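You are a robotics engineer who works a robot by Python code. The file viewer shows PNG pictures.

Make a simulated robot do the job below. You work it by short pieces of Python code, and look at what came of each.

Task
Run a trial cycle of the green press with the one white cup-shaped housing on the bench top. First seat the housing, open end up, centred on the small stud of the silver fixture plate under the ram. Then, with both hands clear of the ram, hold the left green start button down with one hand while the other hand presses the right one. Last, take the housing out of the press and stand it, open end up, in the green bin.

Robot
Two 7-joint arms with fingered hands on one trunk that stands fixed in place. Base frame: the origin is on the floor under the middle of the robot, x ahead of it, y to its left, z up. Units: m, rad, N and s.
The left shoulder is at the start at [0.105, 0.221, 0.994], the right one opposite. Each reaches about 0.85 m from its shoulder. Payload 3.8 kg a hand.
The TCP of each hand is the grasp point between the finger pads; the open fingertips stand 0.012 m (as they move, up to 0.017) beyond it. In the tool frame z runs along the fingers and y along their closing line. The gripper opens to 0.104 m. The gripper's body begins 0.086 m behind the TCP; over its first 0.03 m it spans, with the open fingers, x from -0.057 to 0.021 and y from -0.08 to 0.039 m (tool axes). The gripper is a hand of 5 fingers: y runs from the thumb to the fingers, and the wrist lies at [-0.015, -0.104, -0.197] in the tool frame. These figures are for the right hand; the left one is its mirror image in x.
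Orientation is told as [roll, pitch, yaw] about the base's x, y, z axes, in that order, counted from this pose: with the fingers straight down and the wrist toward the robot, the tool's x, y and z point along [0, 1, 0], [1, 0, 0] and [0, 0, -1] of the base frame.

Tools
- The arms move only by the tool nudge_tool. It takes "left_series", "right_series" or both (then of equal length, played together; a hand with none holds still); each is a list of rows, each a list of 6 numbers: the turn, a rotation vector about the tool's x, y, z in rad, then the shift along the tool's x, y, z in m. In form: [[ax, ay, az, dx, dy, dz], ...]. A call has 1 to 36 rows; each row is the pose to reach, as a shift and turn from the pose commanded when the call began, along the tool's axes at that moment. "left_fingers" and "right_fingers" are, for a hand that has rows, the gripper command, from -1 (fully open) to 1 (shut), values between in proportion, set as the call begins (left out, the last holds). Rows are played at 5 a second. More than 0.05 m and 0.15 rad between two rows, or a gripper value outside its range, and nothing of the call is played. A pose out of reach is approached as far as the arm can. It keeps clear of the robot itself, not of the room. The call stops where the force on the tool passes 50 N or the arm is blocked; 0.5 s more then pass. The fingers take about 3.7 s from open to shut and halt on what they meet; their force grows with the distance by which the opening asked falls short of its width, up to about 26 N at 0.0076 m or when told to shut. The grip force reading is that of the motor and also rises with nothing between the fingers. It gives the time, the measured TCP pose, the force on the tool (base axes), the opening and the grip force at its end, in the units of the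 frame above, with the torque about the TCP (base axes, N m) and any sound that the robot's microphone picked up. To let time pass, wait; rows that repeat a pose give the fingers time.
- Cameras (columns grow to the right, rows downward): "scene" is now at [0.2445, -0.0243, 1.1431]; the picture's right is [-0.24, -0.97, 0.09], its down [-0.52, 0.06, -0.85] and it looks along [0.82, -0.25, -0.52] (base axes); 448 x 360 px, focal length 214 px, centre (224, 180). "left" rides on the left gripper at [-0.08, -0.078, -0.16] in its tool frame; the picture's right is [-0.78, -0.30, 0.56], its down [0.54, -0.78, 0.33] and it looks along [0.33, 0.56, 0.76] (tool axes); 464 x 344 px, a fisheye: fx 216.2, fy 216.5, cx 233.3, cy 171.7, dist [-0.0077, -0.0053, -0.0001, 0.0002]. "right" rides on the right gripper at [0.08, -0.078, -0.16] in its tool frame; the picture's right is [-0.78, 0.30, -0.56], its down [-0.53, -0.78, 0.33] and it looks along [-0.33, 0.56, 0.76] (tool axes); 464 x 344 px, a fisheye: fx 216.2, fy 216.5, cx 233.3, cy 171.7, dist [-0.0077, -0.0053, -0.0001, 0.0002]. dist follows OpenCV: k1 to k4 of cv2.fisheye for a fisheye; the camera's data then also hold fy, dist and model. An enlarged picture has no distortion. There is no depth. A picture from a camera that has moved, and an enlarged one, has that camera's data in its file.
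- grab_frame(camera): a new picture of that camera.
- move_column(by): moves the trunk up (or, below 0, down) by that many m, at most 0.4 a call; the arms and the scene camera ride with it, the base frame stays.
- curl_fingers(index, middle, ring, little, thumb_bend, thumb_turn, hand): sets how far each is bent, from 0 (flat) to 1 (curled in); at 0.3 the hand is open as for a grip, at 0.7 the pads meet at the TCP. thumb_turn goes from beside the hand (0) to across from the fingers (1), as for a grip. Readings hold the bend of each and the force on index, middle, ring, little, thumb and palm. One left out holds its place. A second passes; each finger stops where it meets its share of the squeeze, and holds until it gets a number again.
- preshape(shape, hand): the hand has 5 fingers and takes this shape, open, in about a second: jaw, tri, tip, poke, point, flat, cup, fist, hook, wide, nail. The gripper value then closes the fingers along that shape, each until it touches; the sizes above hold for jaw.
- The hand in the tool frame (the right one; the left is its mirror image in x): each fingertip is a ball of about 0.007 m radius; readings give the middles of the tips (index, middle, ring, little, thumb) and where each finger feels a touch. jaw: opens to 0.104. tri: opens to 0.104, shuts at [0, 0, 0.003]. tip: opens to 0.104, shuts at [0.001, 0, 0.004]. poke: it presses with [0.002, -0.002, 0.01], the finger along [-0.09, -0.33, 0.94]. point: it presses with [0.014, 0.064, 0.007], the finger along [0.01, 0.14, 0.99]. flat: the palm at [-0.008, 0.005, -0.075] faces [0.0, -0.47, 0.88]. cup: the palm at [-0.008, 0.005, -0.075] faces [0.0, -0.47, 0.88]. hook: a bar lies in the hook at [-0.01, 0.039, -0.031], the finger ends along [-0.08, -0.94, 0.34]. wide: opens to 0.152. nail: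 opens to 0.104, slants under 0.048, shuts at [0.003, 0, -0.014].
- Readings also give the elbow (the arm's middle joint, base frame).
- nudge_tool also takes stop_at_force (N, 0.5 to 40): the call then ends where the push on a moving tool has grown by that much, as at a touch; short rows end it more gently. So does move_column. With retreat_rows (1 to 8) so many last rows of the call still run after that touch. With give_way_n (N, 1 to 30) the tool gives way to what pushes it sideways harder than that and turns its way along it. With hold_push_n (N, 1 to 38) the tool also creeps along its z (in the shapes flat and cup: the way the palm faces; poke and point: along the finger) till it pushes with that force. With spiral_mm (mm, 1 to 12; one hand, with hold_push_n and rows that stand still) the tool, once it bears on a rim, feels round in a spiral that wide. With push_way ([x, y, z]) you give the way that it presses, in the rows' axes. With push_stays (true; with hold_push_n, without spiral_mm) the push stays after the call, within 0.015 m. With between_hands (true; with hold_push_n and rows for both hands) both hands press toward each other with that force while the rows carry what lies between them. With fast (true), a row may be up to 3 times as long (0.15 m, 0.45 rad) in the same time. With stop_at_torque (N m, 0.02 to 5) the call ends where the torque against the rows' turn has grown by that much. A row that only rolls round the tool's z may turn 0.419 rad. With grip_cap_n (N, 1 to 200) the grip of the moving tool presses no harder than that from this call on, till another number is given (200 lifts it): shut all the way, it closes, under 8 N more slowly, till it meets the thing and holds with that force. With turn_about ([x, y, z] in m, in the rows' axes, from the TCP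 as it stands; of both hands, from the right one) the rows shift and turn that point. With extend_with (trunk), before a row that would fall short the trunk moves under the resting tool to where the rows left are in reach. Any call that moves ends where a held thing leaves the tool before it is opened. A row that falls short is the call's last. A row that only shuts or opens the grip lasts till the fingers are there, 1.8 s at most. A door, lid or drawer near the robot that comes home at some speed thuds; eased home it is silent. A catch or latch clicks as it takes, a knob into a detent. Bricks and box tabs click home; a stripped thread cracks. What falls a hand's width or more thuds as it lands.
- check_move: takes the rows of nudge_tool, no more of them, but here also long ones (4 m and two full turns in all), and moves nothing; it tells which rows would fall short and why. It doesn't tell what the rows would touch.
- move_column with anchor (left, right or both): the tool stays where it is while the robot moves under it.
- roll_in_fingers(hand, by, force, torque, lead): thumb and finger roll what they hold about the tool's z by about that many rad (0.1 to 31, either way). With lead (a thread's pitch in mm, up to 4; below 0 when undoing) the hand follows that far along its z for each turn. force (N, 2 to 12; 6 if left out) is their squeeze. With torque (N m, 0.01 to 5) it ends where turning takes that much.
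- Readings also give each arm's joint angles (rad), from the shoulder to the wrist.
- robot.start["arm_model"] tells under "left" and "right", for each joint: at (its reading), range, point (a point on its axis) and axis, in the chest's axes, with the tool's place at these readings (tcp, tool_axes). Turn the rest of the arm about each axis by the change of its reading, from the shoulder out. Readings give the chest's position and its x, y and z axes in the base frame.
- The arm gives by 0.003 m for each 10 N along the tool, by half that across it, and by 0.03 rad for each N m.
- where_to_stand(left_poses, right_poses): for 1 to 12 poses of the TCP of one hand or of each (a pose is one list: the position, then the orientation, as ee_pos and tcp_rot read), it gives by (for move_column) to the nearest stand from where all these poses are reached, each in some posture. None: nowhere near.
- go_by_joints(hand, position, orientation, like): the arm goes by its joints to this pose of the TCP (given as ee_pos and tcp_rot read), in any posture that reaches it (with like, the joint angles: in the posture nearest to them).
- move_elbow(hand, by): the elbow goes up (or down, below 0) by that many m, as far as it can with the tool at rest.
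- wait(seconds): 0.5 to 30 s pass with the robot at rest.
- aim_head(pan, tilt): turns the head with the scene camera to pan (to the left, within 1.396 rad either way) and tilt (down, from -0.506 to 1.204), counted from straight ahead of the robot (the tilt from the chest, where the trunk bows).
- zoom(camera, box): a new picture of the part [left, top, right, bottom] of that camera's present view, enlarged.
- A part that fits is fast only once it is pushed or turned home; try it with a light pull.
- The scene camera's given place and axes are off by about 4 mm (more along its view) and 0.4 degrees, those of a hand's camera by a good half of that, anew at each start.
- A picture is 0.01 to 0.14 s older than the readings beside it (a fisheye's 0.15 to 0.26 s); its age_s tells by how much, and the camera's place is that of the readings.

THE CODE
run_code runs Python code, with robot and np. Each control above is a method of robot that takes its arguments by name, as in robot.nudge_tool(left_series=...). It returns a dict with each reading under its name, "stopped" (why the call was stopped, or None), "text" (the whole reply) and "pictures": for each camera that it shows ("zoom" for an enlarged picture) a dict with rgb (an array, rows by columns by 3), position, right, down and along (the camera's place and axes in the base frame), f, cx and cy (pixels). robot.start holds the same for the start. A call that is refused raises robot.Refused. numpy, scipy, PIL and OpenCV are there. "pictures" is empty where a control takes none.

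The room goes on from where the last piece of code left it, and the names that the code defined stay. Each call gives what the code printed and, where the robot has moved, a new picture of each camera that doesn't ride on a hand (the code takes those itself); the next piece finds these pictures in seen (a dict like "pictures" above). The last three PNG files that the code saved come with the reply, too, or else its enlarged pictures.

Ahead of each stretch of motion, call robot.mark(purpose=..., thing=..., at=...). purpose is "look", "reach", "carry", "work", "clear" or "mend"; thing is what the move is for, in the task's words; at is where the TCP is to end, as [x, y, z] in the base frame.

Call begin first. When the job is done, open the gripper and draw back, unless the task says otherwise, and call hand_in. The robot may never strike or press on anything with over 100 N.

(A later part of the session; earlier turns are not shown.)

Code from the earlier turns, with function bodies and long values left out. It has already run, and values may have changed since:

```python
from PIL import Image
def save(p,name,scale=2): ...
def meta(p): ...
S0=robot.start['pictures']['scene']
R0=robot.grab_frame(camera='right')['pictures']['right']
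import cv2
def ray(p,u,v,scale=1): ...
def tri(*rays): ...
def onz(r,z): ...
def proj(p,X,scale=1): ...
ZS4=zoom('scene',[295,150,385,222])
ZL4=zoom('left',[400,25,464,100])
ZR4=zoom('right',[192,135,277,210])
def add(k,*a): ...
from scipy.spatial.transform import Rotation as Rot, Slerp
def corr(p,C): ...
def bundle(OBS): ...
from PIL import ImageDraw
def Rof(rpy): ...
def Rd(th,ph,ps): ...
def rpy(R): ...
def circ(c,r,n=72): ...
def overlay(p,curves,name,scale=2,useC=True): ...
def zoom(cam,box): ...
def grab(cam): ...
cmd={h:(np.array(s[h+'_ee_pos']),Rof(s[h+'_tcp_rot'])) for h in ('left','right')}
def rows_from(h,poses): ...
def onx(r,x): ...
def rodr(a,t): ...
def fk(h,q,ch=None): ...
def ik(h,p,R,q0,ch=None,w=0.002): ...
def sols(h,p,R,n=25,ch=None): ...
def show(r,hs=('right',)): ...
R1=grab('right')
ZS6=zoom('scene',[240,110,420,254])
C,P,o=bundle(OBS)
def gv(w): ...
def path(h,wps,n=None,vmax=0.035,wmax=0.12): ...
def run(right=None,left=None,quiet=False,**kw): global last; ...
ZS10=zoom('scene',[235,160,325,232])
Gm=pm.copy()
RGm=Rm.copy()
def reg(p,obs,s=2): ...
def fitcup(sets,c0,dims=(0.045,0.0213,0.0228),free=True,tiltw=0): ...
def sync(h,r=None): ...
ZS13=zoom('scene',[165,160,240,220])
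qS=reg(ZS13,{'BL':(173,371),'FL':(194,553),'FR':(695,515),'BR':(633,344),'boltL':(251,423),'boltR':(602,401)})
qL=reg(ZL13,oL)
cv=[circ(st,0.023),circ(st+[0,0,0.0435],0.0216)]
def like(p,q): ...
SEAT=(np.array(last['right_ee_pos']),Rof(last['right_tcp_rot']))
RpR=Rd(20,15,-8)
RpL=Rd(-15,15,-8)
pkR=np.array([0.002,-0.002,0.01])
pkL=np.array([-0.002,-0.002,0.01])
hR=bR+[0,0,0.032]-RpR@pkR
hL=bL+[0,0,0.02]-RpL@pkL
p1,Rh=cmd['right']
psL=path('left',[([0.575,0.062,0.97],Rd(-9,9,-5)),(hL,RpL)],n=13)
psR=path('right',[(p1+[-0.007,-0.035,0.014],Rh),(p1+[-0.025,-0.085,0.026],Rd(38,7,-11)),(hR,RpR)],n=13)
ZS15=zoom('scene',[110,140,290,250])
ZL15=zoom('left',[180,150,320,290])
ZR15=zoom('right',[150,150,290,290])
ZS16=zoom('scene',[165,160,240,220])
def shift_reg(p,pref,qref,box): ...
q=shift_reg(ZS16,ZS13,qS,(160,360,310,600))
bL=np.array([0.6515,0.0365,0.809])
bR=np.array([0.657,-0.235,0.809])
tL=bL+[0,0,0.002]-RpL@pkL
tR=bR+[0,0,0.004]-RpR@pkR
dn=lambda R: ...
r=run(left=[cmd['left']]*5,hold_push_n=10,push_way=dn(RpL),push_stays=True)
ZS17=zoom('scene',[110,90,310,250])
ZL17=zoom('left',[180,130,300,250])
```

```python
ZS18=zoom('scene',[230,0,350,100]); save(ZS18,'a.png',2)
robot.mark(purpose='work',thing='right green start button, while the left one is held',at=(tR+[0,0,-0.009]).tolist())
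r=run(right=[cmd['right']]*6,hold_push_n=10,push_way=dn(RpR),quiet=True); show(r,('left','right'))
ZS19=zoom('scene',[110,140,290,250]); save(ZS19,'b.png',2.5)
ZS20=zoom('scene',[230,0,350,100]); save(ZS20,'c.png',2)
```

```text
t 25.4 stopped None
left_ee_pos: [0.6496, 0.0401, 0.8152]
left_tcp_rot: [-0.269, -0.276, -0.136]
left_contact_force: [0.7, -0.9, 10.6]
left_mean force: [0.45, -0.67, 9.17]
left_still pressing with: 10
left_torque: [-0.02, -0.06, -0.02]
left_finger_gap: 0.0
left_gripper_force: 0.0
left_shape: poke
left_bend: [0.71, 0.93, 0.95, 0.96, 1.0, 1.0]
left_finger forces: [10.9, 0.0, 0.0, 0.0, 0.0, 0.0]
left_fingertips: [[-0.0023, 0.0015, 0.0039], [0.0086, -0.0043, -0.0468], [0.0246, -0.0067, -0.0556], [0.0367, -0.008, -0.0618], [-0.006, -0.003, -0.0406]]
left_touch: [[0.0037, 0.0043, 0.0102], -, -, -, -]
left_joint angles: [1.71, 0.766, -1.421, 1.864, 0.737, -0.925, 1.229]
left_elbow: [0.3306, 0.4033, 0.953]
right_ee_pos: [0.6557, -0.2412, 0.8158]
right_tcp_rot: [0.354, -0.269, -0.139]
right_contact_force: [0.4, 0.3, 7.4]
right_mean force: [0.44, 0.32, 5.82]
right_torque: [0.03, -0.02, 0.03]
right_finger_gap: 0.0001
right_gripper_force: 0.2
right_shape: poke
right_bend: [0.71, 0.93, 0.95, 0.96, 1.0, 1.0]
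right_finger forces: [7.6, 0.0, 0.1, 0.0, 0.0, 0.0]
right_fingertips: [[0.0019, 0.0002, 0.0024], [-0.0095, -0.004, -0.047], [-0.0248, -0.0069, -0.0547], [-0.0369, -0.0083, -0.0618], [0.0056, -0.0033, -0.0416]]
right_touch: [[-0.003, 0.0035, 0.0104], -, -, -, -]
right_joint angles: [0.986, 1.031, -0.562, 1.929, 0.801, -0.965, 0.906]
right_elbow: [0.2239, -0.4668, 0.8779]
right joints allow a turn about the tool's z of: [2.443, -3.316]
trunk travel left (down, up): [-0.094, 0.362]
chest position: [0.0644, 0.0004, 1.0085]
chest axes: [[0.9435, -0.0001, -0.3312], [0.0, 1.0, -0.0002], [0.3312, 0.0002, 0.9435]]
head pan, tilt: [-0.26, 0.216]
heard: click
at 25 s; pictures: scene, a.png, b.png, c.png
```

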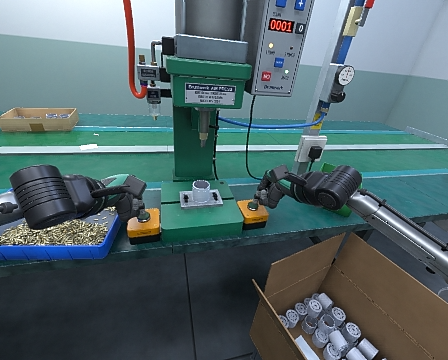

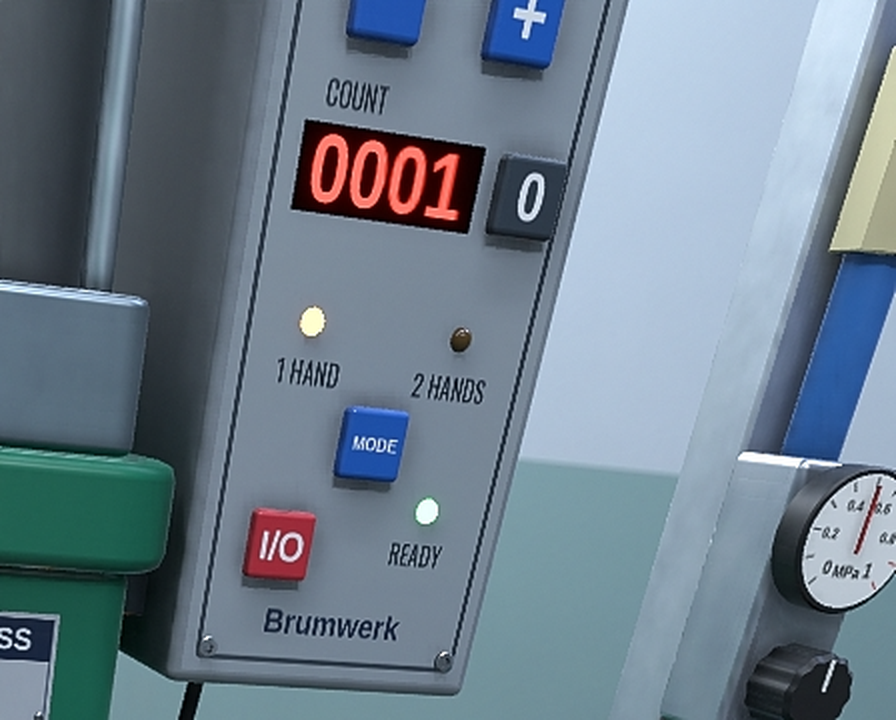

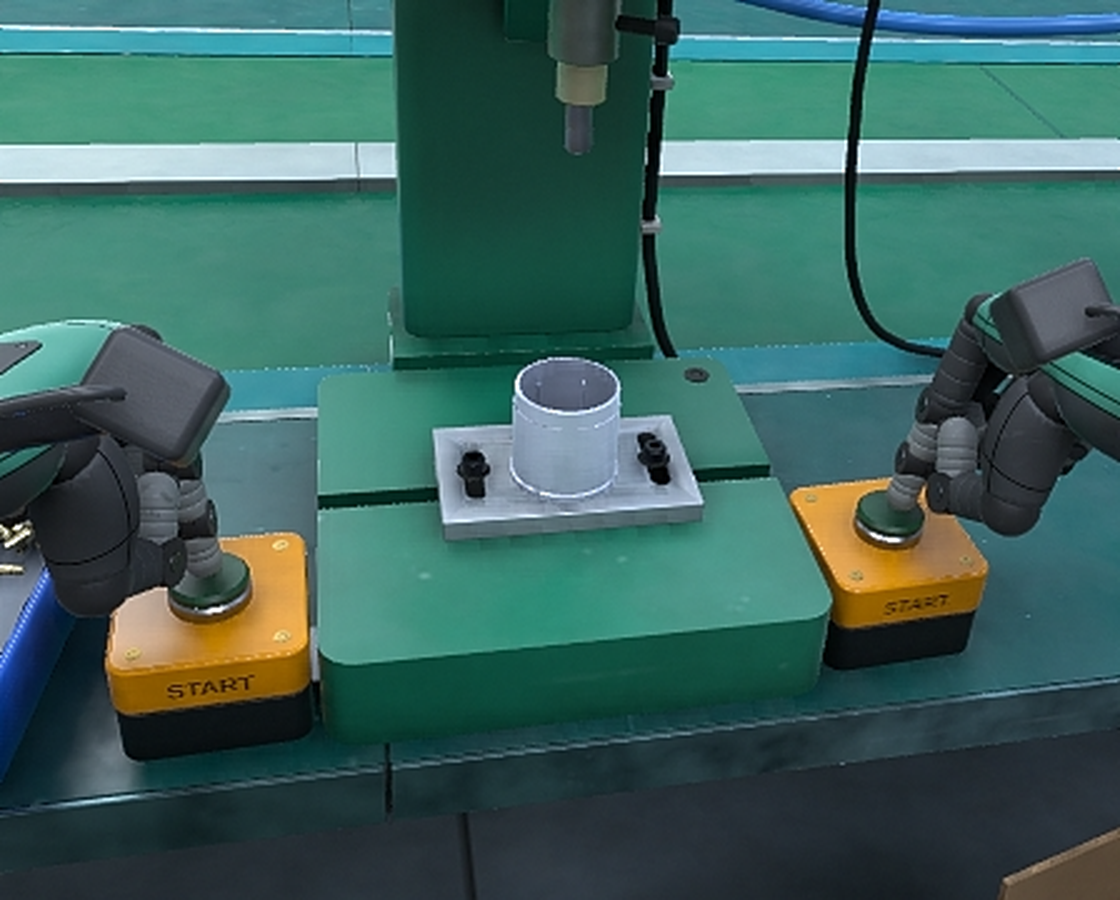

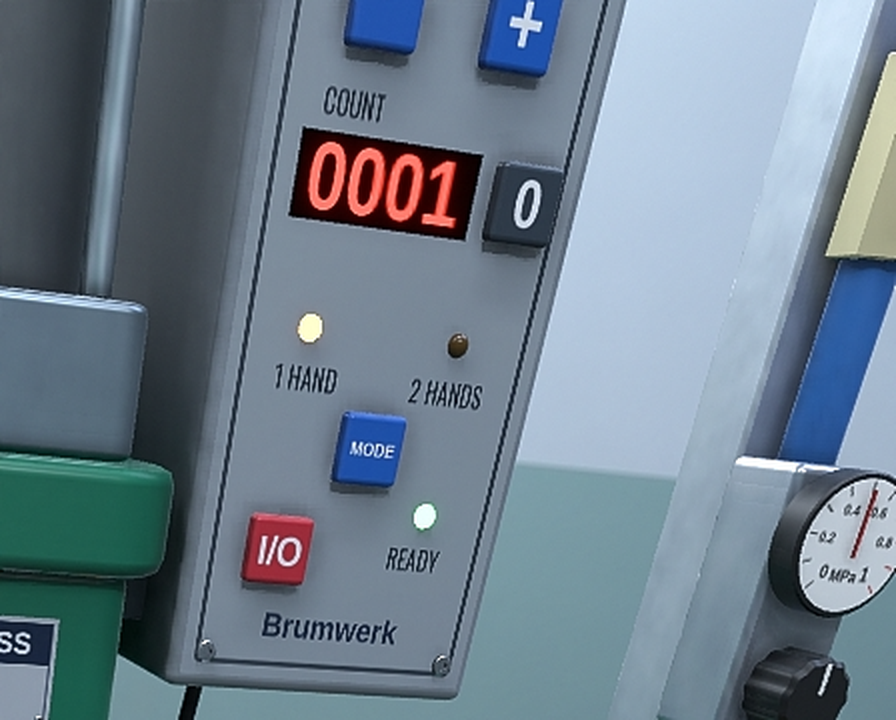

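```python
print('floor C',tri(ray(corr(ZS4,C),576,401,2),ray(corr(ZL4,C),806,586,2),ray(corr(ZR4,C),658,621,2)))
A_,B_,C_,D_=[P['bin_'+k] for k in 'ABCD']
bc=(A_+B_+C_+D_)/4; bu=(D_-A_+C_-B_); bu[2]=0; Lb=np.linalg.norm(bu)/2; bu/=2*Lb; bw=np.cross([0,0,1],bu); Wb=((A_-B_+D_-C_)@bw)/2
print(bc,bu,bw,Lb,Wb)
def caps(a,b,r,n=5): return [np.r_[np.array(a)+(np.array(b)-a)*t,r] for t in np.linspace(0,1,n)]
HM=np.array(caps([-0.045,0.025,-0.078],[-0.043,-0.03,-0.108],0.014)+caps([-0.045,0.025,-0.078],[-0.042,0.022,-0.038],0.009)+caps([-0.027,0.03,-0.078],[-0.027,0.025,-0.03],0.009)
 +caps([-0.015,-0.055,-0.132],[-0.015,-0.071,-0.153],0.034)+caps([-0.015,-0.085,-0.172],[-0.015,-0.104,-0.197],0.052)
 +caps([0,-0.03,-0.09],[0,-0.048,-0.058],0.017)+caps([0,-0.048,-0.058],[0,-0.05,-0.02],0.011)+caps([0,-0.05,-0.02],[0,-0.04,0.003],0.009)
 +sum([caps([x,0.028,-0.078],[x,0.055,-0.038],0.011)+caps([x,0.055,-0.038],[x,0.052,-0.012],0.009)+caps([x,0.052,-0.012],[x,0.04,0.004],0.008) for x in (0.009,-0.009)],[]))
def binclear(p,R):
    X=p+HM[:,:3]@R.T; X=np.vstack([X,p+[0,0,-0.03]]); rr=np.r_[HM[:,3],0.023+0.004]
    u=(X-bc)@bu; w=(X-bc)@bw; dz=np.maximum(X[:,2]-0.824,0)
    du=np.abs(u)-Lb/2; dw=np.abs(w)-Wb/2
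    dh=np.where((du<0)&(dw<0),-np.maximum(du,dw),np.hypot(np.maximum(du,0),np.maximum(dw,0)))
    return (np.hypot(dh,dz)-rr).min()
for th in (35,40,48):
  for ps in (-60,-75,-90,-105,-120):
    R=Rd(th,4.5,ps)
    best=max((binclear(np.r_[(bc+u*bu+w*bw)[:2],0.785],R),u,w) for u in np.arange(-0.02,0.06,0.003) for w in np.arange(-0.03,0.036,0.003))
    print(th,ps,np.round(best,4),(bc+best[1]*bu+best[2]*bw)[:2])
print('socket',tri(ray(corr(ZS6,C),546,175,2.5),ray(corr(R1,C),1012,168,2.5)),tri(ray(corr(ZS6,C),516,236,2.5),ray(corr(R1,C),985,237,2.5)))
```

```text
floor C (array([ 0.7494, -0.6585,  0.7541]), array([1. , 1.2, 1.3]))
[ 0.7289 -0.5579  0.8232] [ 0.701  -0.7132  0.    ] [ 0.7132  0.701  -0.    ] 0.18170786456929366 0.12578421106518542
35 -60 [-0.0026  0.013   0.033 ] [ 0.7615 -0.5441]
35 -75 [-0.0002  0.019   0.033 ] [ 0.7657 -0.5483]
35 -90 [-0.0006  0.013   0.024 ] [ 0.7551 -0.5504]
35 -105 [0.0006 0.013  0.012 ] [ 0.7465 -0.5588]
35 -120 [-0.0008  0.013   0.006 ] [ 0.7423 -0.563 ]
40 -60 [-0.0045  0.058  -0.024 ] [ 0.7524 -0.6161]
40 -75 [-0.0028  0.013   0.033 ] [ 0.7615 -0.5441]
40 -90 [-0.0023  0.043   0.027 ] [ 0.7783 -0.5697]
40 -105 [-0.0006  0.019   0.015 ] [ 0.7529 -0.561 ]
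40 -120 [-0.0015  0.034   0.006 ] [ 0.757 -0.578]
48 -60 [-0.0068  0.013   0.015 ] [ 0.7487 -0.5567]
48 -75 [-0.0063  0.013   0.033 ] [ 0.7615 -0.5441]
48 -90 [-0.0034  0.034   0.027 ] [ 0.7719 -0.5632]
48 -105 [-0.001  0.034  0.015] [ 0.7634 -0.5717]
48 -120 [-0.0022  0.046   0.009 ] [ 0.7675 -0.5844]
socket (array([ 0.8231, -0.5403,  0.9231]), array([0.7, 0.7])) (array([ 0.8012, -0.5161,  0.8966]), array([0.4, 0.4]))
at 25 s; pictures: none, as the robot has not moved
```

```python
def totool(X): return SEAT[1].T@(X+[0.0013,0,0.0011]-SEAT[0])
for k,a,b in [('iPIP',(518,95),(288,337)),('iDIP',(433,175),(231,433)),('rPIP',(810,292),(475,411)),('tIP',(466,371),(401,661)),('tMCP',(618,322),(565,578))]:
    X,e=tri(ray(qS,*a,2),ray(qL,*b,2)); print(k,totool(X),e)
def drawHM(p,pose,HM,name,scale):
    im=Image.fromarray(p['rgb']); im=im.resize((int(im.width*scale),int(im.height*scale)),Image.LANCZOS); d=ImageDraw.Draw(im); q=corr(p,C)
    for h in HM:
        X=pose[0]+pose[1]@h[:3]-[0.0013,0,0.0011]; v=X-q['position']; v/=np.linalg.norm(v); e1=np.cross(v,[0,0,1]); e1/=np.linalg.norm(e1); e2=np.cross(v,e1)
        d.line([tuple(proj(q,X+h[3]*(np.cos(t)*e1+np.sin(t)*e2),scale)) for t in np.linspace(0,2*np.pi,25)],fill=(255,0,0))
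    im.save(name)
pose6=(np.array([0.6998,-0.3283,0.8441]),Rof([0.835,-0.052,-0.211]))
drawHM(ZS6,pose6,HM[[i for i in range(len(HM)) if i%5 in (0,4)]],'a.png',2.5)
drawHM(ZS10,(Gm,RGm),HM[[i for i in range(len(HM)) if i%5 in (0,4)]],'b.png',2.5)
```

```text
iPIP [ 0.0189  0.039  -0.0346] [0.5 0.5]
iDIP [ 0.0163  0.0341 -0.009 ] [0. 0.]
rPIP [-0.0438  0.0253 -0.0443] [19.6 19.6]
tIP [ 0.0082 -0.0347 -0.016 ] [0.5 0.5]
tMCP [ 0.0017 -0.0395 -0.0503] [0.1 0.1]
at 25 s; pictures: a.png, b.png
```

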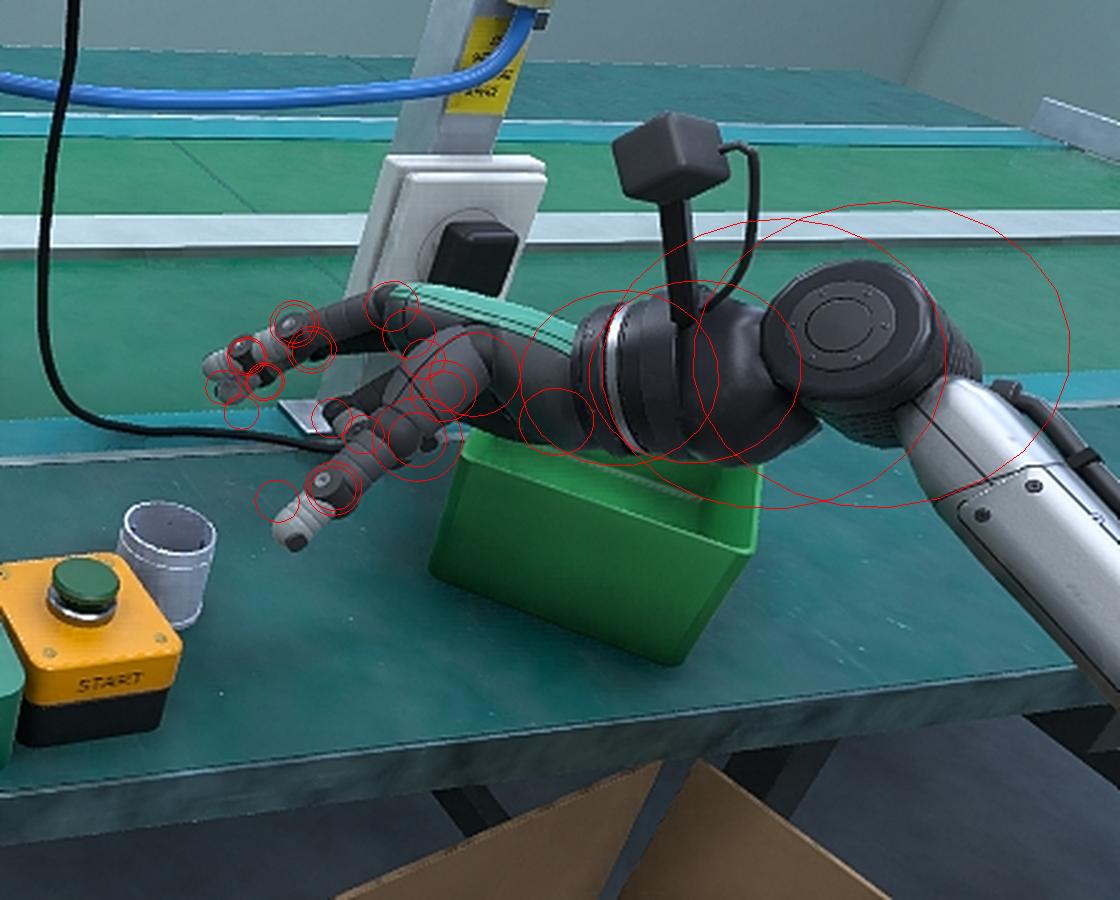

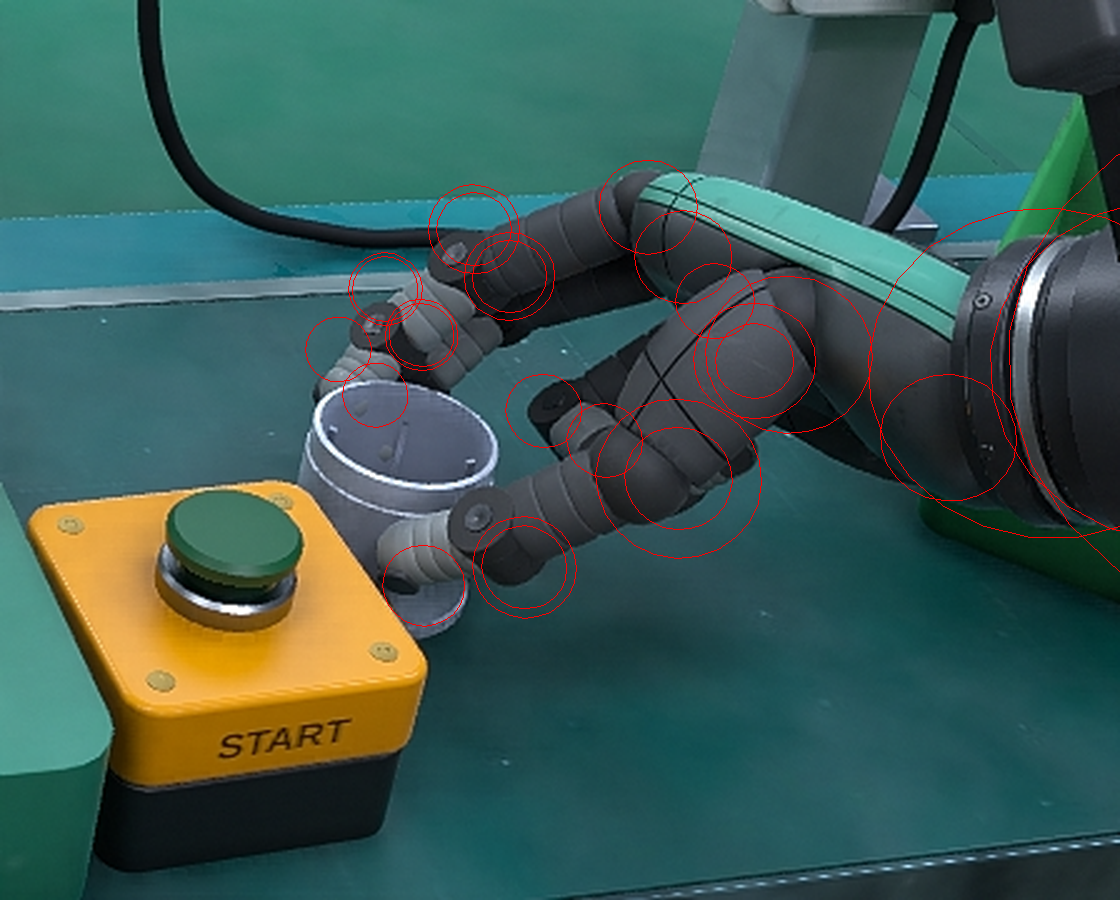

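```python
HM=np.array(caps([-0.045,0.022,-0.080],[-0.040,-0.03,-0.108],0.013)+caps([-0.045,0.022,-0.080],[-0.042,0.016,-0.042],0.009)+caps([-0.027,0.028,-0.078],[-0.027,0.018,-0.032],0.009)
 +caps([-0.015,-0.055,-0.132],[-0.015,-0.071,-0.153],0.031)+caps([-0.015,-0.085,-0.172],[-0.015,-0.104,-0.197],0.042)
 +caps([0,-0.02,-0.085],[0,-0.040,-0.06],0.016)+caps([0,-0.044,-0.052],[0,-0.041,-0.017],0.0105)+caps([0,-0.041,-0.017],[0,-0.035,0.003],0.009)
 +caps([0.011,0.028,-0.078],[0.008,-0.04,-0.115],0.013)
 +sum([caps([x,0.028,-0.078],[x,0.044,-0.035],0.0105)+caps([x,0.044,-0.035],[x,0.041,-0.009],0.009)+caps([x,0.041,-0.009],[x,0.035,0.004],0.008) for x in (0.009,-0.009)],[]))
CAM=np.r_[np.array([0.08,-0.078,-0.16])-0.012*np.array([-0.33,0.56,0.76]),0.023]
def boxd(X,lo,hi): return np.linalg.norm(np.maximum(np.maximum(np.array(lo)-X,X-np.array(hi)),0),axis=1)
def pressclear(p,R):
    M=np.vstack([HM,CAM]); X=p+M[:,:3]@R.T; rr=M[:,3]
    rad=np.hypot(X[:,0]-0.707,X[:,1]+0.103)
    ram=min((np.hypot(np.maximum(rad-r0,0),np.maximum(z0-X[:,2],0))-rr).min() for r0,z0 in ((0.005,0.947),(0.009,0.965),(0.012,0.98),(0.036,0.988)))
    head=(boxd(X,[0.635,-0.162,1.051],[0.9,-0.037,1.4])-rr).min()
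    btn=(boxd(X,[0.641,-0.251,0.7],[0.674,-0.219,0.811])-rr).min()
    return np.round([ram,head,btn],3)
for th,ph in ((40,4.5),(35,6),(32,8),(30,10),(27,10)):
  print('th,ph',th,ph,'press',[pressclear(np.array([0.706,-0.105,0.835+0.016]),Rd(th,ph,ps)) for ps in (-12,-25)])
  for ps in (-75,-90,-105,-120):
    R=Rd(th,ph,ps)
    best=max((binclear(np.r_[(bc+u*bu+w*bw)[:2],0.786],R),u,w) for u in np.arange(-0.02,0.06,0.003) for w in np.arange(-0.03,0.036,0.003))
    print('   ',ps,np.round(best,4),(bc+best[1]*bu+best[2]*bw)[:2])
```

```text
th,ph 40 4.5 press [array([0.038, 0.019, 0.069]), array([0.038, 0.021, 0.065])]
    -75 [-0.0014  0.013   0.033 ] [ 0.7615 -0.5441]
    -90 [0.0012 0.019  0.027 ] [ 0.7614 -0.5525]
    -105 [0.0046 0.034  0.015 ] [ 0.7634 -0.5717]
    -120 [0.0089 0.046  0.006 ] [ 0.7654 -0.5865]
th,ph 35 6 press [array([0.03 , 0.02 , 0.073]), array([0.03 , 0.019, 0.069])]
    -75 [0.0024 0.019  0.033 ] [ 0.7657 -0.5483]
    -90 [0.0029 0.013  0.024 ] [ 0.7551 -0.5504]
    -105 [0.0059 0.019  0.015 ] [ 0.7529 -0.561 ]
    -120 [0.0083 0.034  0.003 ] [ 0.7548 -0.5801]
th,ph 32 8 press [array([0.025, 0.025, 0.076]), array([0.025, 0.022, 0.072])]
    -75 [0.0044 0.013  0.03  ] [ 0.7594 -0.5462]
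    -90 [0.0047 0.019  0.024 ] [ 0.7593 -0.5546]
    -105 [0.0082 0.019  0.012 ] [ 0.7507 -0.5631]
    -120 [0.0084 0.019  0.003 ] [ 0.7443 -0.5694]
th,ph 30 10 press [array([0.022, 0.031, 0.077]), array([0.022, 0.026, 0.074])]
    -75 [0.0058 0.019  0.03  ] [ 0.7636 -0.5504]
    -90 [0.0074 0.019  0.021 ] [ 0.7572 -0.5568]
    -105 [0.0104 0.013  0.009 ] [ 0.7444 -0.5609]
    -120 [ 0.0082  0.013  -0.    ] [ 0.738  -0.5672]
th,ph 27 10 press [array([0.018, 0.029, 0.08 ]), array([0.018, 0.022, 0.077])]
    -75 [0.0089 0.019  0.027 ] [ 0.7614 -0.5525]
    -90 [0.0097 0.019  0.018 ] [ 0.755  -0.5589]
    -105 [0.0118 0.013  0.006 ] [ 0.7423 -0.563 ]
    -120 [ 0.0085  0.019  -0.    ] [ 0.7422 -0.5715]
at 25 s; pictures: none, as the robot has not moved
```

```python
Rg2=Rd(30,9,-15); G2=np.array([0.706,-0.1046,0.834])
pr,Rr=sync('right'); pl,Rl=sync('left')
restL=np.array([0.585,0.10,0.90])
robot.mark(purpose='clear',thing='left and right green start buttons',at=restL.tolist())
r=run(right=path('right',[(pr+[0,0,0.02],Rr),([0.672,-0.218,0.858],Rd(27,11,-13))],n=6),left=path('left',[(pl+[0,0,0.02],Rl),(restL,Rl)],n=6),quiet=True)
print(r['stopped'],r['time'])
r=robot.preshape(shape='tri',hand='right'); last=r; show(r,('left','right'))
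ZS21=zoom('scene',[130,10,330,250]); save(ZS21,'a.png',2.5)
ZS22=zoom('scene',[165,160,240,220]); q=shift_reg(ZS22,ZS13,qS,(160,360,310,600)); overlay(q,cv,'b.png',useC=False)
```

```text
None 27.1
t 28.0 stopped None
left_ee_pos: [0.5869, 0.1006, 0.8956]
left_tcp_rot: [-0.265, -0.264, -0.137]
left_contact_force: [0.6, -0.2, -0.3]
left_torque: [0.0, -0.02, 0.0]
left_finger_gap: 0.0
left_gripper_force: 0.1
left_shape: poke
left_bend: [0.71, 0.93, 0.95, 0.96, 1.0, 1.0]
left_finger forces: [0.0, 0.1, 0.0, 0.1, 0.1, 0.0]
left_fingertips: [[-0.0023, 0.0015, 0.0039], [0.0086, -0.0043, -0.0468], [0.0246, -0.0067, -0.0556], [0.0367, -0.008, -0.0618], [-0.006, -0.003, -0.0406]]
left_joint angles: [1.829, 1.047, -1.311, 2.147, 0.99, -1.045, 1.143]
left_elbow: [0.2728, 0.4568, 0.9878]
right_ee_pos: [0.6721, -0.2179, 0.8521]
right_tcp_rot: [0.467, -0.189, -0.226]
right_contact_force: [0.1, -0.9, 0.4]
right_torque: [0.01, -0.04, 0.0]
right_finger_gap: 0.0962
right_gripper_force: 0.0
right_shape: tri
right_bend: [0.33, 0.34, 0.95, 0.96, 0.32, 0.97]
right_finger forces: [0.0, 0.1, 0.1, 0.0, 0.1, 0.0]
right_fingertips: [[0.0069, 0.0542, 0.0044], [-0.0092, 0.0545, 0.0035], [-0.0248, -0.0069, -0.0547], [-0.0361, -0.0081, -0.0623], [0.0, -0.0572, 0.0023]]
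right_joint angles: [1.114, 0.915, -0.553, 1.862, 0.846, -1.112, 0.976]
right_elbow: [0.2524, -0.442, 0.8737]
trunk travel left (down, up): [-0.094, 0.362]
chest position: [0.0663, 0.0011, 1.0069]
chest axes: [[0.9425, 0.0, -0.3343], [0.0, 1.0, 0.0], [0.3343, 0.0, 0.9425]]
head pan, tilt: [-0.26, 0.216]
shift 0.25 1.5 0.9904704093933105
at 28 s; pictures: scene, a.png, b.png
```

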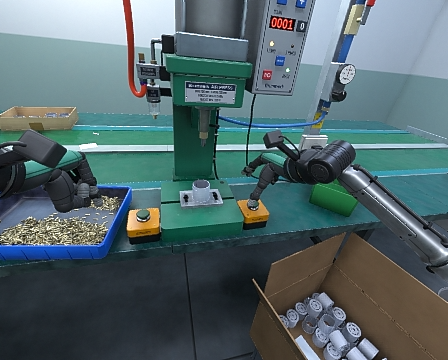

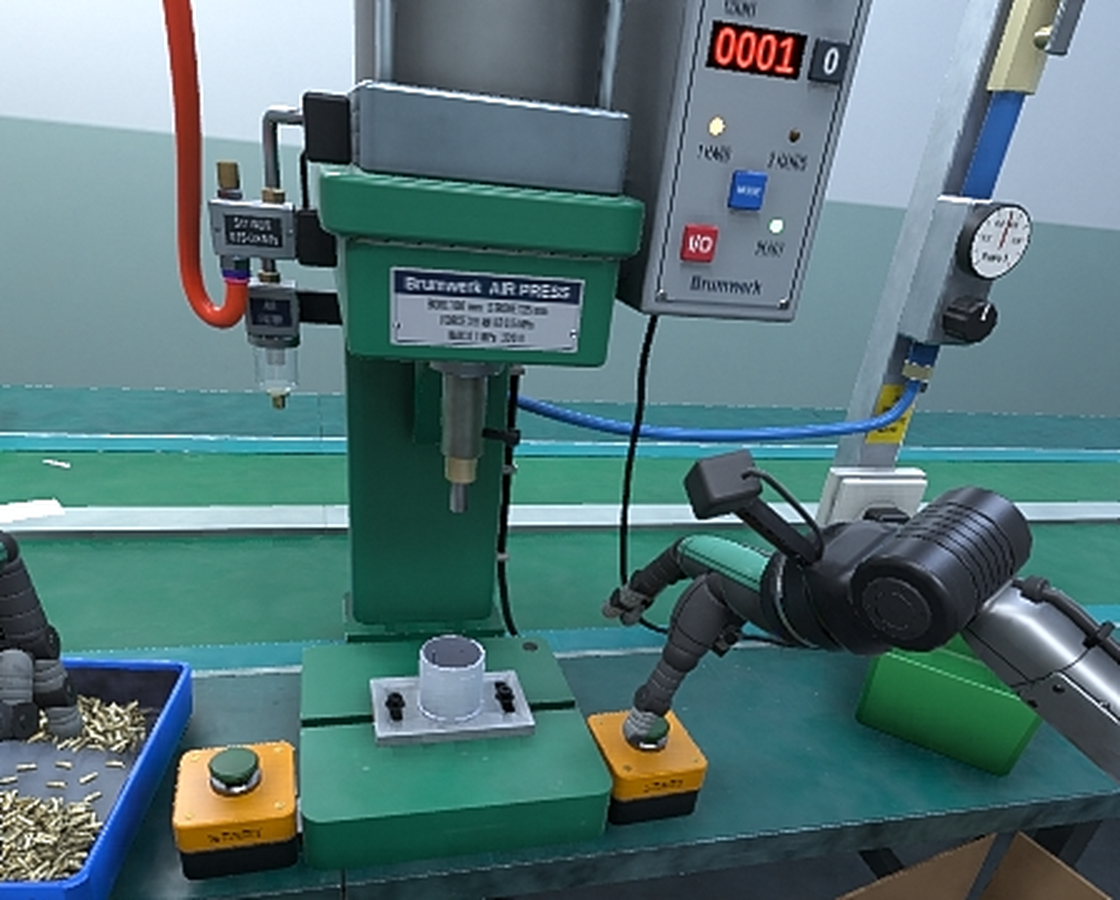

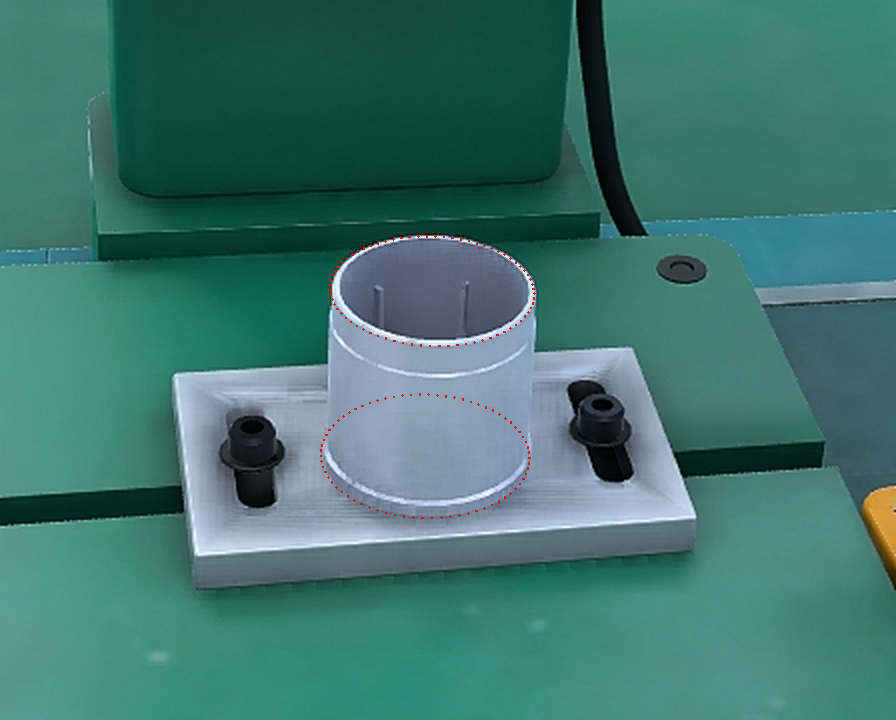

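```python
sync('right')
robot.mark(purpose='reach',thing='white housing in the press',at=G2.tolist())
ps=path('right',[([0.697,-0.140,0.851],Rg2),(G2,Rg2)],n=7)
print(np.min([pressclear(p,R) for p,R in ps],axis=0))
r=run(right=ps,right_fingers=gv(0.062),quiet=True); print(r['stopped'],r['right_ee_pos'],r['right_finger forces'],r['right_finger_gap'])
assert not r['stopped'] and np.linalg.norm(np.array(r['right_ee_pos'])-G2)<0.003
r=run(right=[cmd['right']]*6,right_fingers=1.0,grip_cap_n=12)
G2m=(np.array(r['right_ee_pos']),Rof(r['right_tcp_rot']))
ZR23=zoom('right',[165,140,295,270]); save(ZR23,'a.png',2)
ZS23=zoom('scene',[165,160,240,220]); q=shift_reg(ZS23,ZS13,qS,(160,360,310,600)); overlay(q,cv,'b.png',useC=False)
ZS24=zoom('scene',[150,85,330,229]); save(ZS24,'c.png',2.5)
```

```text
[0.032 0.033 0.027]
None [0.7056, -0.1055, 0.8349] [0.1, 0.1, 0.0, 0.0, 0.1, 0.0] 0.062
t 32.6 stopped None
right_ee_pos: [0.7054, -0.1054, 0.8347]
right_tcp_rot: [0.52, -0.154, -0.265]
right_contact_force: [0.8, 0.6, 0.4]
right_mean force: [0.25, 0.0, 0.1]
right_torque: [-0.03, -0.01, 0.02]
right_finger_gap: 0.0361
right_gripper_force: 11.9
right_shape: tri
right_bend: [0.57, 0.58, 1.0, 1.0, 0.55, 1.0]
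right_finger forces: [5.3, 5.7, 0.0, 0.0, 11.3, 0.1]
right_fingertips: [[0.008, 0.0242, 0.0038], [-0.0087, 0.0229, 0.0035], [-0.0251, -0.0061, -0.0648], [-0.0378, -0.007, -0.0696], [0.0005, -0.0284, 0.0038]]
right_touch: [[0.0077, 0.0189, 0.0025], [-0.0064, 0.0185, 0.0046], -, -, [-0.0005, -0.0227, 0.0039]]
right_joint angles: [1.241, 0.599, -0.724, 1.721, 0.6, -1.18, 1.159]
right_elbow: [0.3162, -0.3705, 0.8543]
right joints allow a turn about the tool's z of: [2.094, -2.269]
trunk travel left (down, up): [-0.094, 0.362]
chest position: [0.0676, -0.0003, 1.0067]
chest axes: [[0.9421, 0.0, -0.3354], [0.0, 1.0, 0.0], [0.3354, 0.0, 0.9421]]
head pan, tilt: [-0.26, 0.216]
shift 0.0 -1.0 0.9931209683418274
at 33 s; pictures: scene, a.png, b.png, c.png
```

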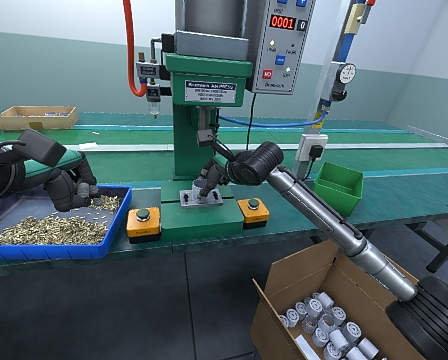

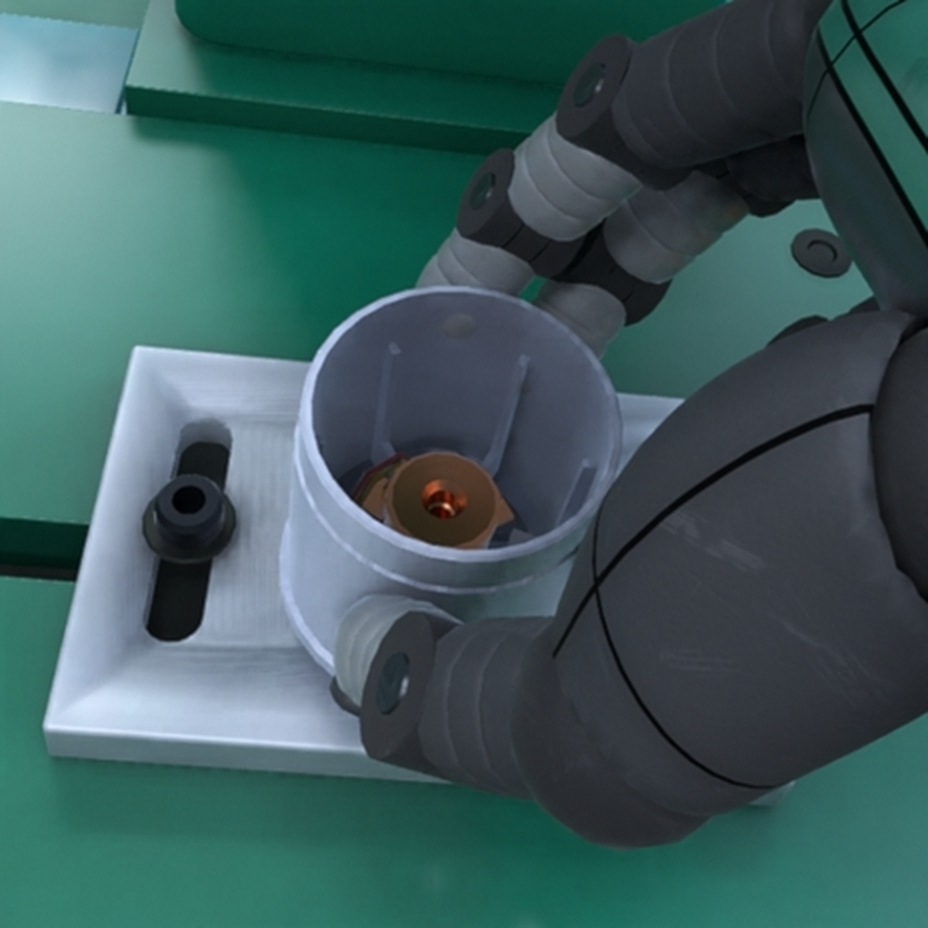

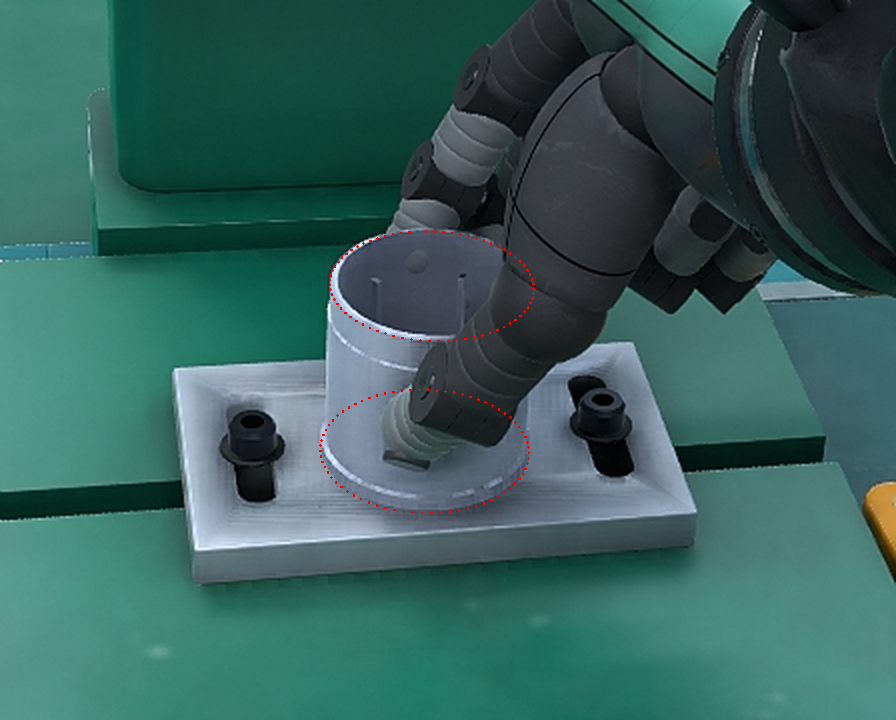

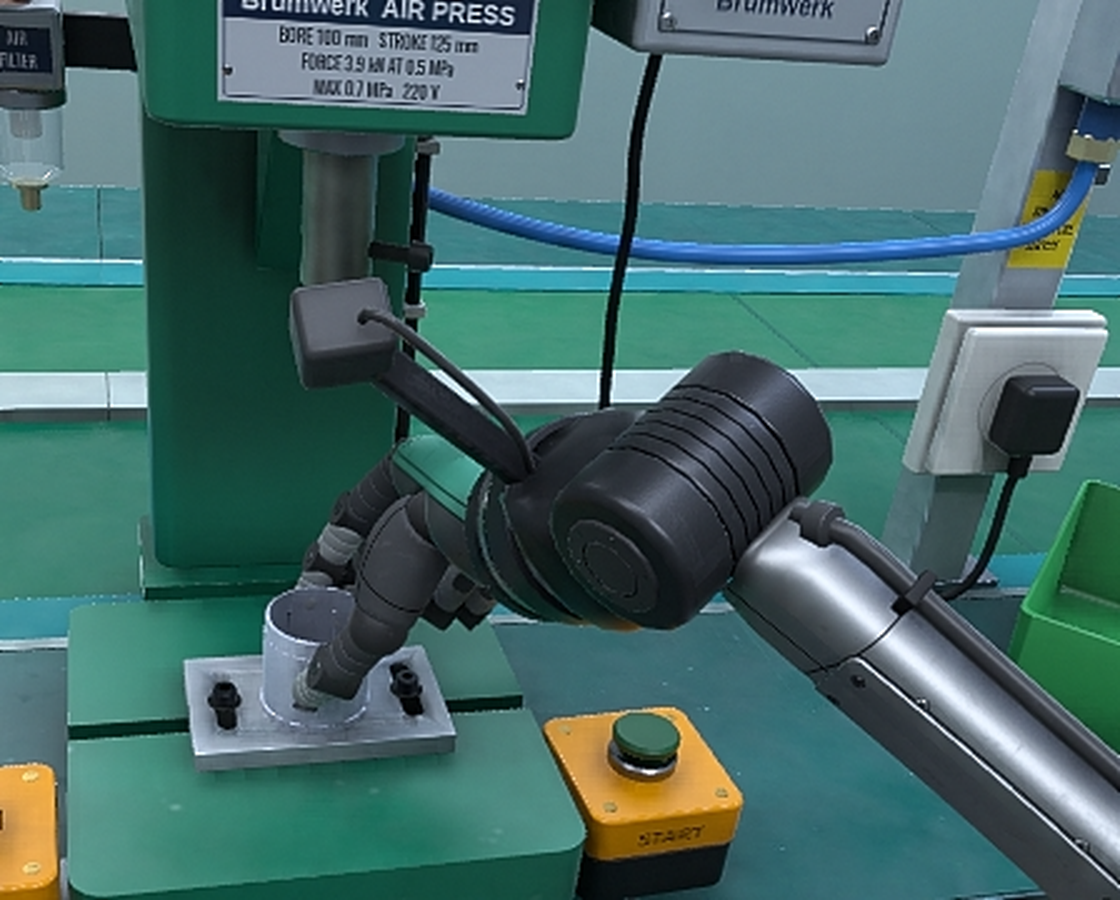

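```python
p2,R2_=cmd['right']
def yawed(d): return Rot.from_euler('z',np.radians(d)).as_matrix()@R2_
Rb=yawed(-90); B_hover=np.array([0.7455,-0.562,0.872]); B_set=np.array([0.7455,-0.562,0.786])
lift=[(p2+[0,0,0.004],R2_),(p2+[0,0,0.012],R2_)]
keep=cmd['right']; cmd['right']=lift[-1]
ps=lift+path('right',[(p2+[-0.001,-0.02,0.022],R2_),([0.702,-0.21,0.872],yawed(-3)),([0.700,-0.33,0.882],yawed(-22)),([0.715,-0.46,0.888],yawed(-62)),([0.741,-0.55,0.883],yawed(-87)),(B_hover,Rb)],n=22)
cmd['right']=keep
M=np.vstack([HM,CAM])
for p,R in ps:
    X=p+M[:,:3]@R.T
    print(p,pressclear(p,R),'cbox %.3f'%(boxd(X,[0.63,-0.26,1.076],[0.8,-0.175,1.4])-M[:,3]).min(),'pole %.3f'%(boxd(X,[0.795,-0.55,0.75],[0.9,-0.45,1.4])-M[:,3]).min(),'bin %.3f'%binclear(p,R))
rw=np.array(rows_from('right',ps)); print(np.linalg.norm(np.diff(rw[:,:3],axis=0),axis=1).max(),np.linalg.norm(np.diff(rw[:,3:],axis=0),axis=1).max())
print(robot.check_move(right_series=rows_from('right',ps+[(B_set,Rb)]))['text'])
print('regulator',tri(ray(corr(S0,C),347,74),ray(corr(R0,C),758,229,2.5)),tri(ray(corr(S0,C),340,96),ray(corr(R0,C),714,260,2.5)))
```

```text
[ 0.706  -0.1046  0.838 ] [0.029 0.035 0.068] cbox 0.079 pole 0.269 bin 0.259
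[ 0.706  -0.1046  0.846 ] [0.024 0.029 0.073] cbox 0.072 pole 0.269 bin 0.261
[ 0.7059 -0.1074  0.8476] [0.026 0.029 0.072] cbox 0.071 pole 0.266 bin 0.259
[ 0.7054 -0.1158  0.8523] [0.032 0.026 0.07 ] cbox 0.067 pole 0.259 bin 0.252
[ 0.7047 -0.1304  0.8577] [0.042 0.024 0.068] cbox 0.063 pole 0.245 bin 0.240
[ 0.7039 -0.1519  0.863 ] [0.051 0.023 0.066] cbox 0.047 pole 0.226 bin 0.222
[ 0.7028 -0.1803  0.8681] [0.07  0.022 0.061] cbox 0.032 pole 0.202 bin 0.198
[ 0.7019 -0.2144  0.8725] [0.086 0.03  0.047] cbox 0.027 pole 0.175 bin 0.172
[ 0.7011 -0.2509  0.8762] [0.104 0.049 0.048] cbox 0.024 pole 0.150 bin 0.146
[ 0.7004 -0.2877  0.8792] [0.121 0.068 0.054] cbox 0.019 pole 0.131 bin 0.121
[ 0.7    -0.3209  0.8815] [0.135 0.086 0.07 ] cbox 0.014 pole 0.105 bin 0.101
[ 0.7003 -0.3481  0.8831] [0.146 0.1   0.088] cbox 0.015 pole 0.089 bin 0.078
[ 0.7017 -0.3718  0.8846] [0.154 0.112 0.106] cbox 0.019 pole 0.074 bin 0.056
[ 0.704  -0.3934  0.8859] [0.16  0.123 0.123] cbox 0.028 pole 0.062 bin 0.037
[ 0.7071 -0.414   0.887 ] [0.167 0.135 0.141] cbox 0.039 pole 0.056 bin 0.021
[ 0.7106 -0.4348  0.8877] [0.176 0.148 0.159] cbox 0.052 pole 0.055 bin 0.010
[ 0.7145 -0.4569  0.888 ] [0.19  0.165 0.178] cbox 0.068 pole 0.055 bin 0.007
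[ 0.7194 -0.4809  0.8878] [0.208 0.168 0.199] cbox 0.079 pole 0.054 bin 0.010
[ 0.7262 -0.5051  0.887 ] [0.211 0.175 0.209] cbox 0.084 pole 0.051 bin 0.016
[ 0.7328 -0.5257  0.8856] [0.215 0.184 0.215] cbox 0.093 pole 0.048 bin 0.022
[ 0.7382 -0.5416  0.884 ] [0.221 0.193 0.219] cbox 0.102 pole 0.031 bin 0.027
[ 0.742  -0.553   0.8817] [0.226 0.201 0.222] cbox 0.110 pole 0.018 bin 0.030
[ 0.7446 -0.5597  0.8745] [0.229 0.206 0.219] cbox 0.116 pole 0.011 bin 0.030
[ 0.7455 -0.562   0.872 ] [0.23  0.208 0.218] cbox 0.119 pole 0.009 bin 0.030
0.1244814060107719 0.03686403203581644
every row is in reach
right fingertips at the last pose, as now bent (base frame): [[0.747, -0.587, 0.79], [0.732, -0.583, 0.782], [0.695, -0.535, 0.829], [0.683, -0.531, 0.827], [0.753, -0.536, 0.779]]
regulator (array([ 0.792 , -0.5014,  1.1137]), array([0.8, 0.8])) (array([ 0.7873, -0.4991,  1.0588]), array([0.2, 0.2]))
at 33 s; pictures: scene
```

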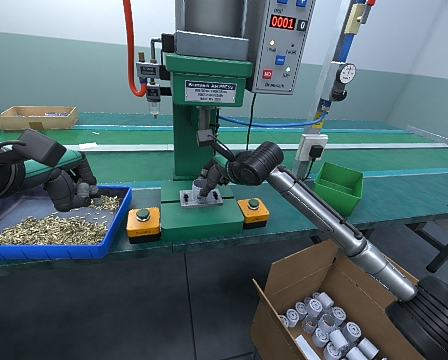

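```python
def dens(l,n=30): 
    l=np.array(l,float); return np.vstack([np.linspace(l[i],l[i+1],n) for i in range(len(l)-1)])
qa,qb=corr(ZS6,C),corr(R1,C)
rb=[ray(qb,*uv,2.5) for uv in dens([(945,0),(935,35),(900,55),(800,65),(700,80),(600,97),(450,117),(290,127)])]
hose=[]
for uv in [(520,35),(505,60),(470,80),(400,90),(300,97),(150,97)]:
    ra=ray(qa,*uv,2.5); X,e=min((tri(ra,b) for b in rb),key=lambda t:t[1][0]+(0 if 0.5<t[0][0]<1.1 else 99)); print(X,e); hose.append(X)
Rb=yawed(-85); B_hover=np.array([0.747,-0.560,0.845]); B_set=np.array([0.748,-0.560,0.786])
print('set clearance',binclear(B_set,Rb))
keep=cmd['right']; cmd['right']=lift[-1]
ps=lift+path('right',[(p2+[-0.001,-0.02,0.021],R2_),([0.702,-0.21,0.868],yawed(-2)),([0.697,-0.33,0.873],yawed(-19)),([0.708,-0.46,0.879],yawed(-58)),([0.738,-0.546,0.872],yawed(-82)),(B_hover,Rb)],n=22)
cmd['right']=keep
for p,R in ps+[(B_set,Rb)]:
    X=p+M[:,:3]@R.T
    print(p,pressclear(p,R),'cbox %.3f'%(boxd(X,[0.63,-0.26,1.076],[0.8,-0.175,1.4])-M[:,3]).min(),'pole %.3f'%(boxd(X,[0.785,-0.55,0.75],[0.9,-0.47,1.4])-M[:,3]).min(),'cam',X[-1])
rw=np.array(rows_from('right',ps)); print(np.linalg.norm(np.diff(rw[:,:3],axis=0),axis=1).max(),np.linalg.norm(np.diff(rw[:,3:],axis=0),axis=1).max())
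```

```text
[ 0.8191 -0.4924  0.9963] [0.1 0.1]
[ 0.8199 -0.4892  0.9837] [0.1 0.1]
[ 0.8244 -0.4762  0.972 ] [0.1 0.1]
[ 0.8342 -0.4449  0.9633] [0.1 0.1]
[ 0.8512 -0.4     0.9533] [0. 0.]
[ 0.8885 -0.335   0.9404] [0.1 0.1]
set clearance 0.008023883164101154
[ 0.706  -0.1046  0.838 ] [0.029 0.035 0.068] cbox 0.079 pole 0.285 cam [ 0.5936 -0.0868  1.0109]
[ 0.706  -0.1046  0.846 ] [0.024 0.029 0.073] cbox 0.072 pole 0.285 cam [ 0.5936 -0.0868  1.0189]
[ 0.7058 -0.1075  0.8475] [0.026 0.029 0.072] cbox 0.071 pole 0.282 cam [ 0.5935 -0.0896  1.0204]
[ 0.7054 -0.1161  0.8519] [0.032 0.026 0.07 ] cbox 0.068 pole 0.274 cam [ 0.593  -0.0983  1.0248]
[ 0.7047 -0.1311  0.8566] [0.043 0.025 0.066] cbox 0.063 pole 0.260 cam [ 0.5924 -0.1132  1.0295]
[ 0.7039 -0.1529  0.8611] [0.053 0.024 0.065] cbox 0.047 pole 0.240 cam [ 0.5917 -0.1345  1.034 ]
[ 0.703  -0.1816  0.8654] [0.071 0.023 0.058] cbox 0.033 pole 0.214 cam [ 0.5909 -0.1618  1.0382]
[ 0.7018 -0.2161  0.8684] [0.089 0.033 0.042] cbox 0.030 pole 0.184 cam [ 0.5902 -0.1938  1.0413]
[ 0.7    -0.2529  0.8702] [0.109 0.054 0.042] cbox 0.029 pole 0.157 cam [ 0.59   -0.2238  1.0431]
[ 0.6981 -0.2897  0.8715] [0.128 0.075 0.048] cbox 0.027 pole 0.137 cam [ 0.5915 -0.25    1.0444]
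[ 0.6971 -0.3229  0.8727] [0.144 0.094 0.066] cbox 0.025 pole 0.114 cam [ 0.5953 -0.272   1.0456]
[ 0.6972 -0.3504  0.874 ] [0.155 0.109 0.086] cbox 0.027 pole 0.094 cam [ 0.6014 -0.2891  1.0469]
[ 0.6983 -0.3746  0.8754] [0.163 0.12  0.104] cbox 0.032 pole 0.080 cam [ 0.6101 -0.3027  1.0483]
[ 0.7    -0.3968  0.8768] [0.169 0.13  0.122] cbox 0.038 pole 0.065 cam [ 0.6213 -0.3146  1.0497]
[ 0.7023 -0.4181  0.878 ] [0.176 0.142 0.141] cbox 0.048 pole 0.055 cam [ 0.6347 -0.3266  1.0508]
[ 0.7052 -0.4398  0.8788] [0.185 0.155 0.16 ] cbox 0.061 pole 0.049 cam [ 0.6497 -0.3404  1.0516]
[ 0.7084 -0.4629  0.879 ] [0.199 0.173 0.179] cbox 0.077 pole 0.050 cam [ 0.6656 -0.3575  1.0519]
[ 0.7148 -0.4889  0.8784] [0.218 0.182 0.202] cbox 0.095 pole 0.047 cam [ 0.6862 -0.3788  1.0513]
[ 0.724  -0.515   0.8767] [0.224 0.188 0.209] cbox 0.099 pole 0.043 cam [ 0.7099 -0.4021  1.0496]
[ 0.7325 -0.5348  0.8743] [0.227 0.197 0.213] cbox 0.108 pole 0.039 cam [ 0.729  -0.421   1.0471]
[ 0.7388 -0.5475  0.8713] [0.231 0.205 0.215] cbox 0.116 pole 0.031 cam [ 0.7415 -0.4337  1.0442]
[ 0.7433 -0.5548  0.8589] [0.234 0.211 0.208] cbox 0.125 pole 0.023 cam [ 0.7492 -0.4412  1.0317]
[ 0.7461 -0.5587  0.8484] [0.236 0.216 0.202] cbox 0.132 pole 0.017 cam [ 0.7536 -0.4452  1.0212]
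[ 0.747 -0.56   0.845] [0.237 0.218 0.2  ] cbox 0.135 pole 0.015 cam [ 0.755  -0.4465  1.0179]
[ 0.748 -0.56   0.786] [0.243 0.238 0.161] cbox 0.170 pole 0.014 cam [ 0.756  -0.4465  0.9589]
0.13212360344393423 0.03692069279250359
at 33 s; pictures: none, as the robot has not moved
```

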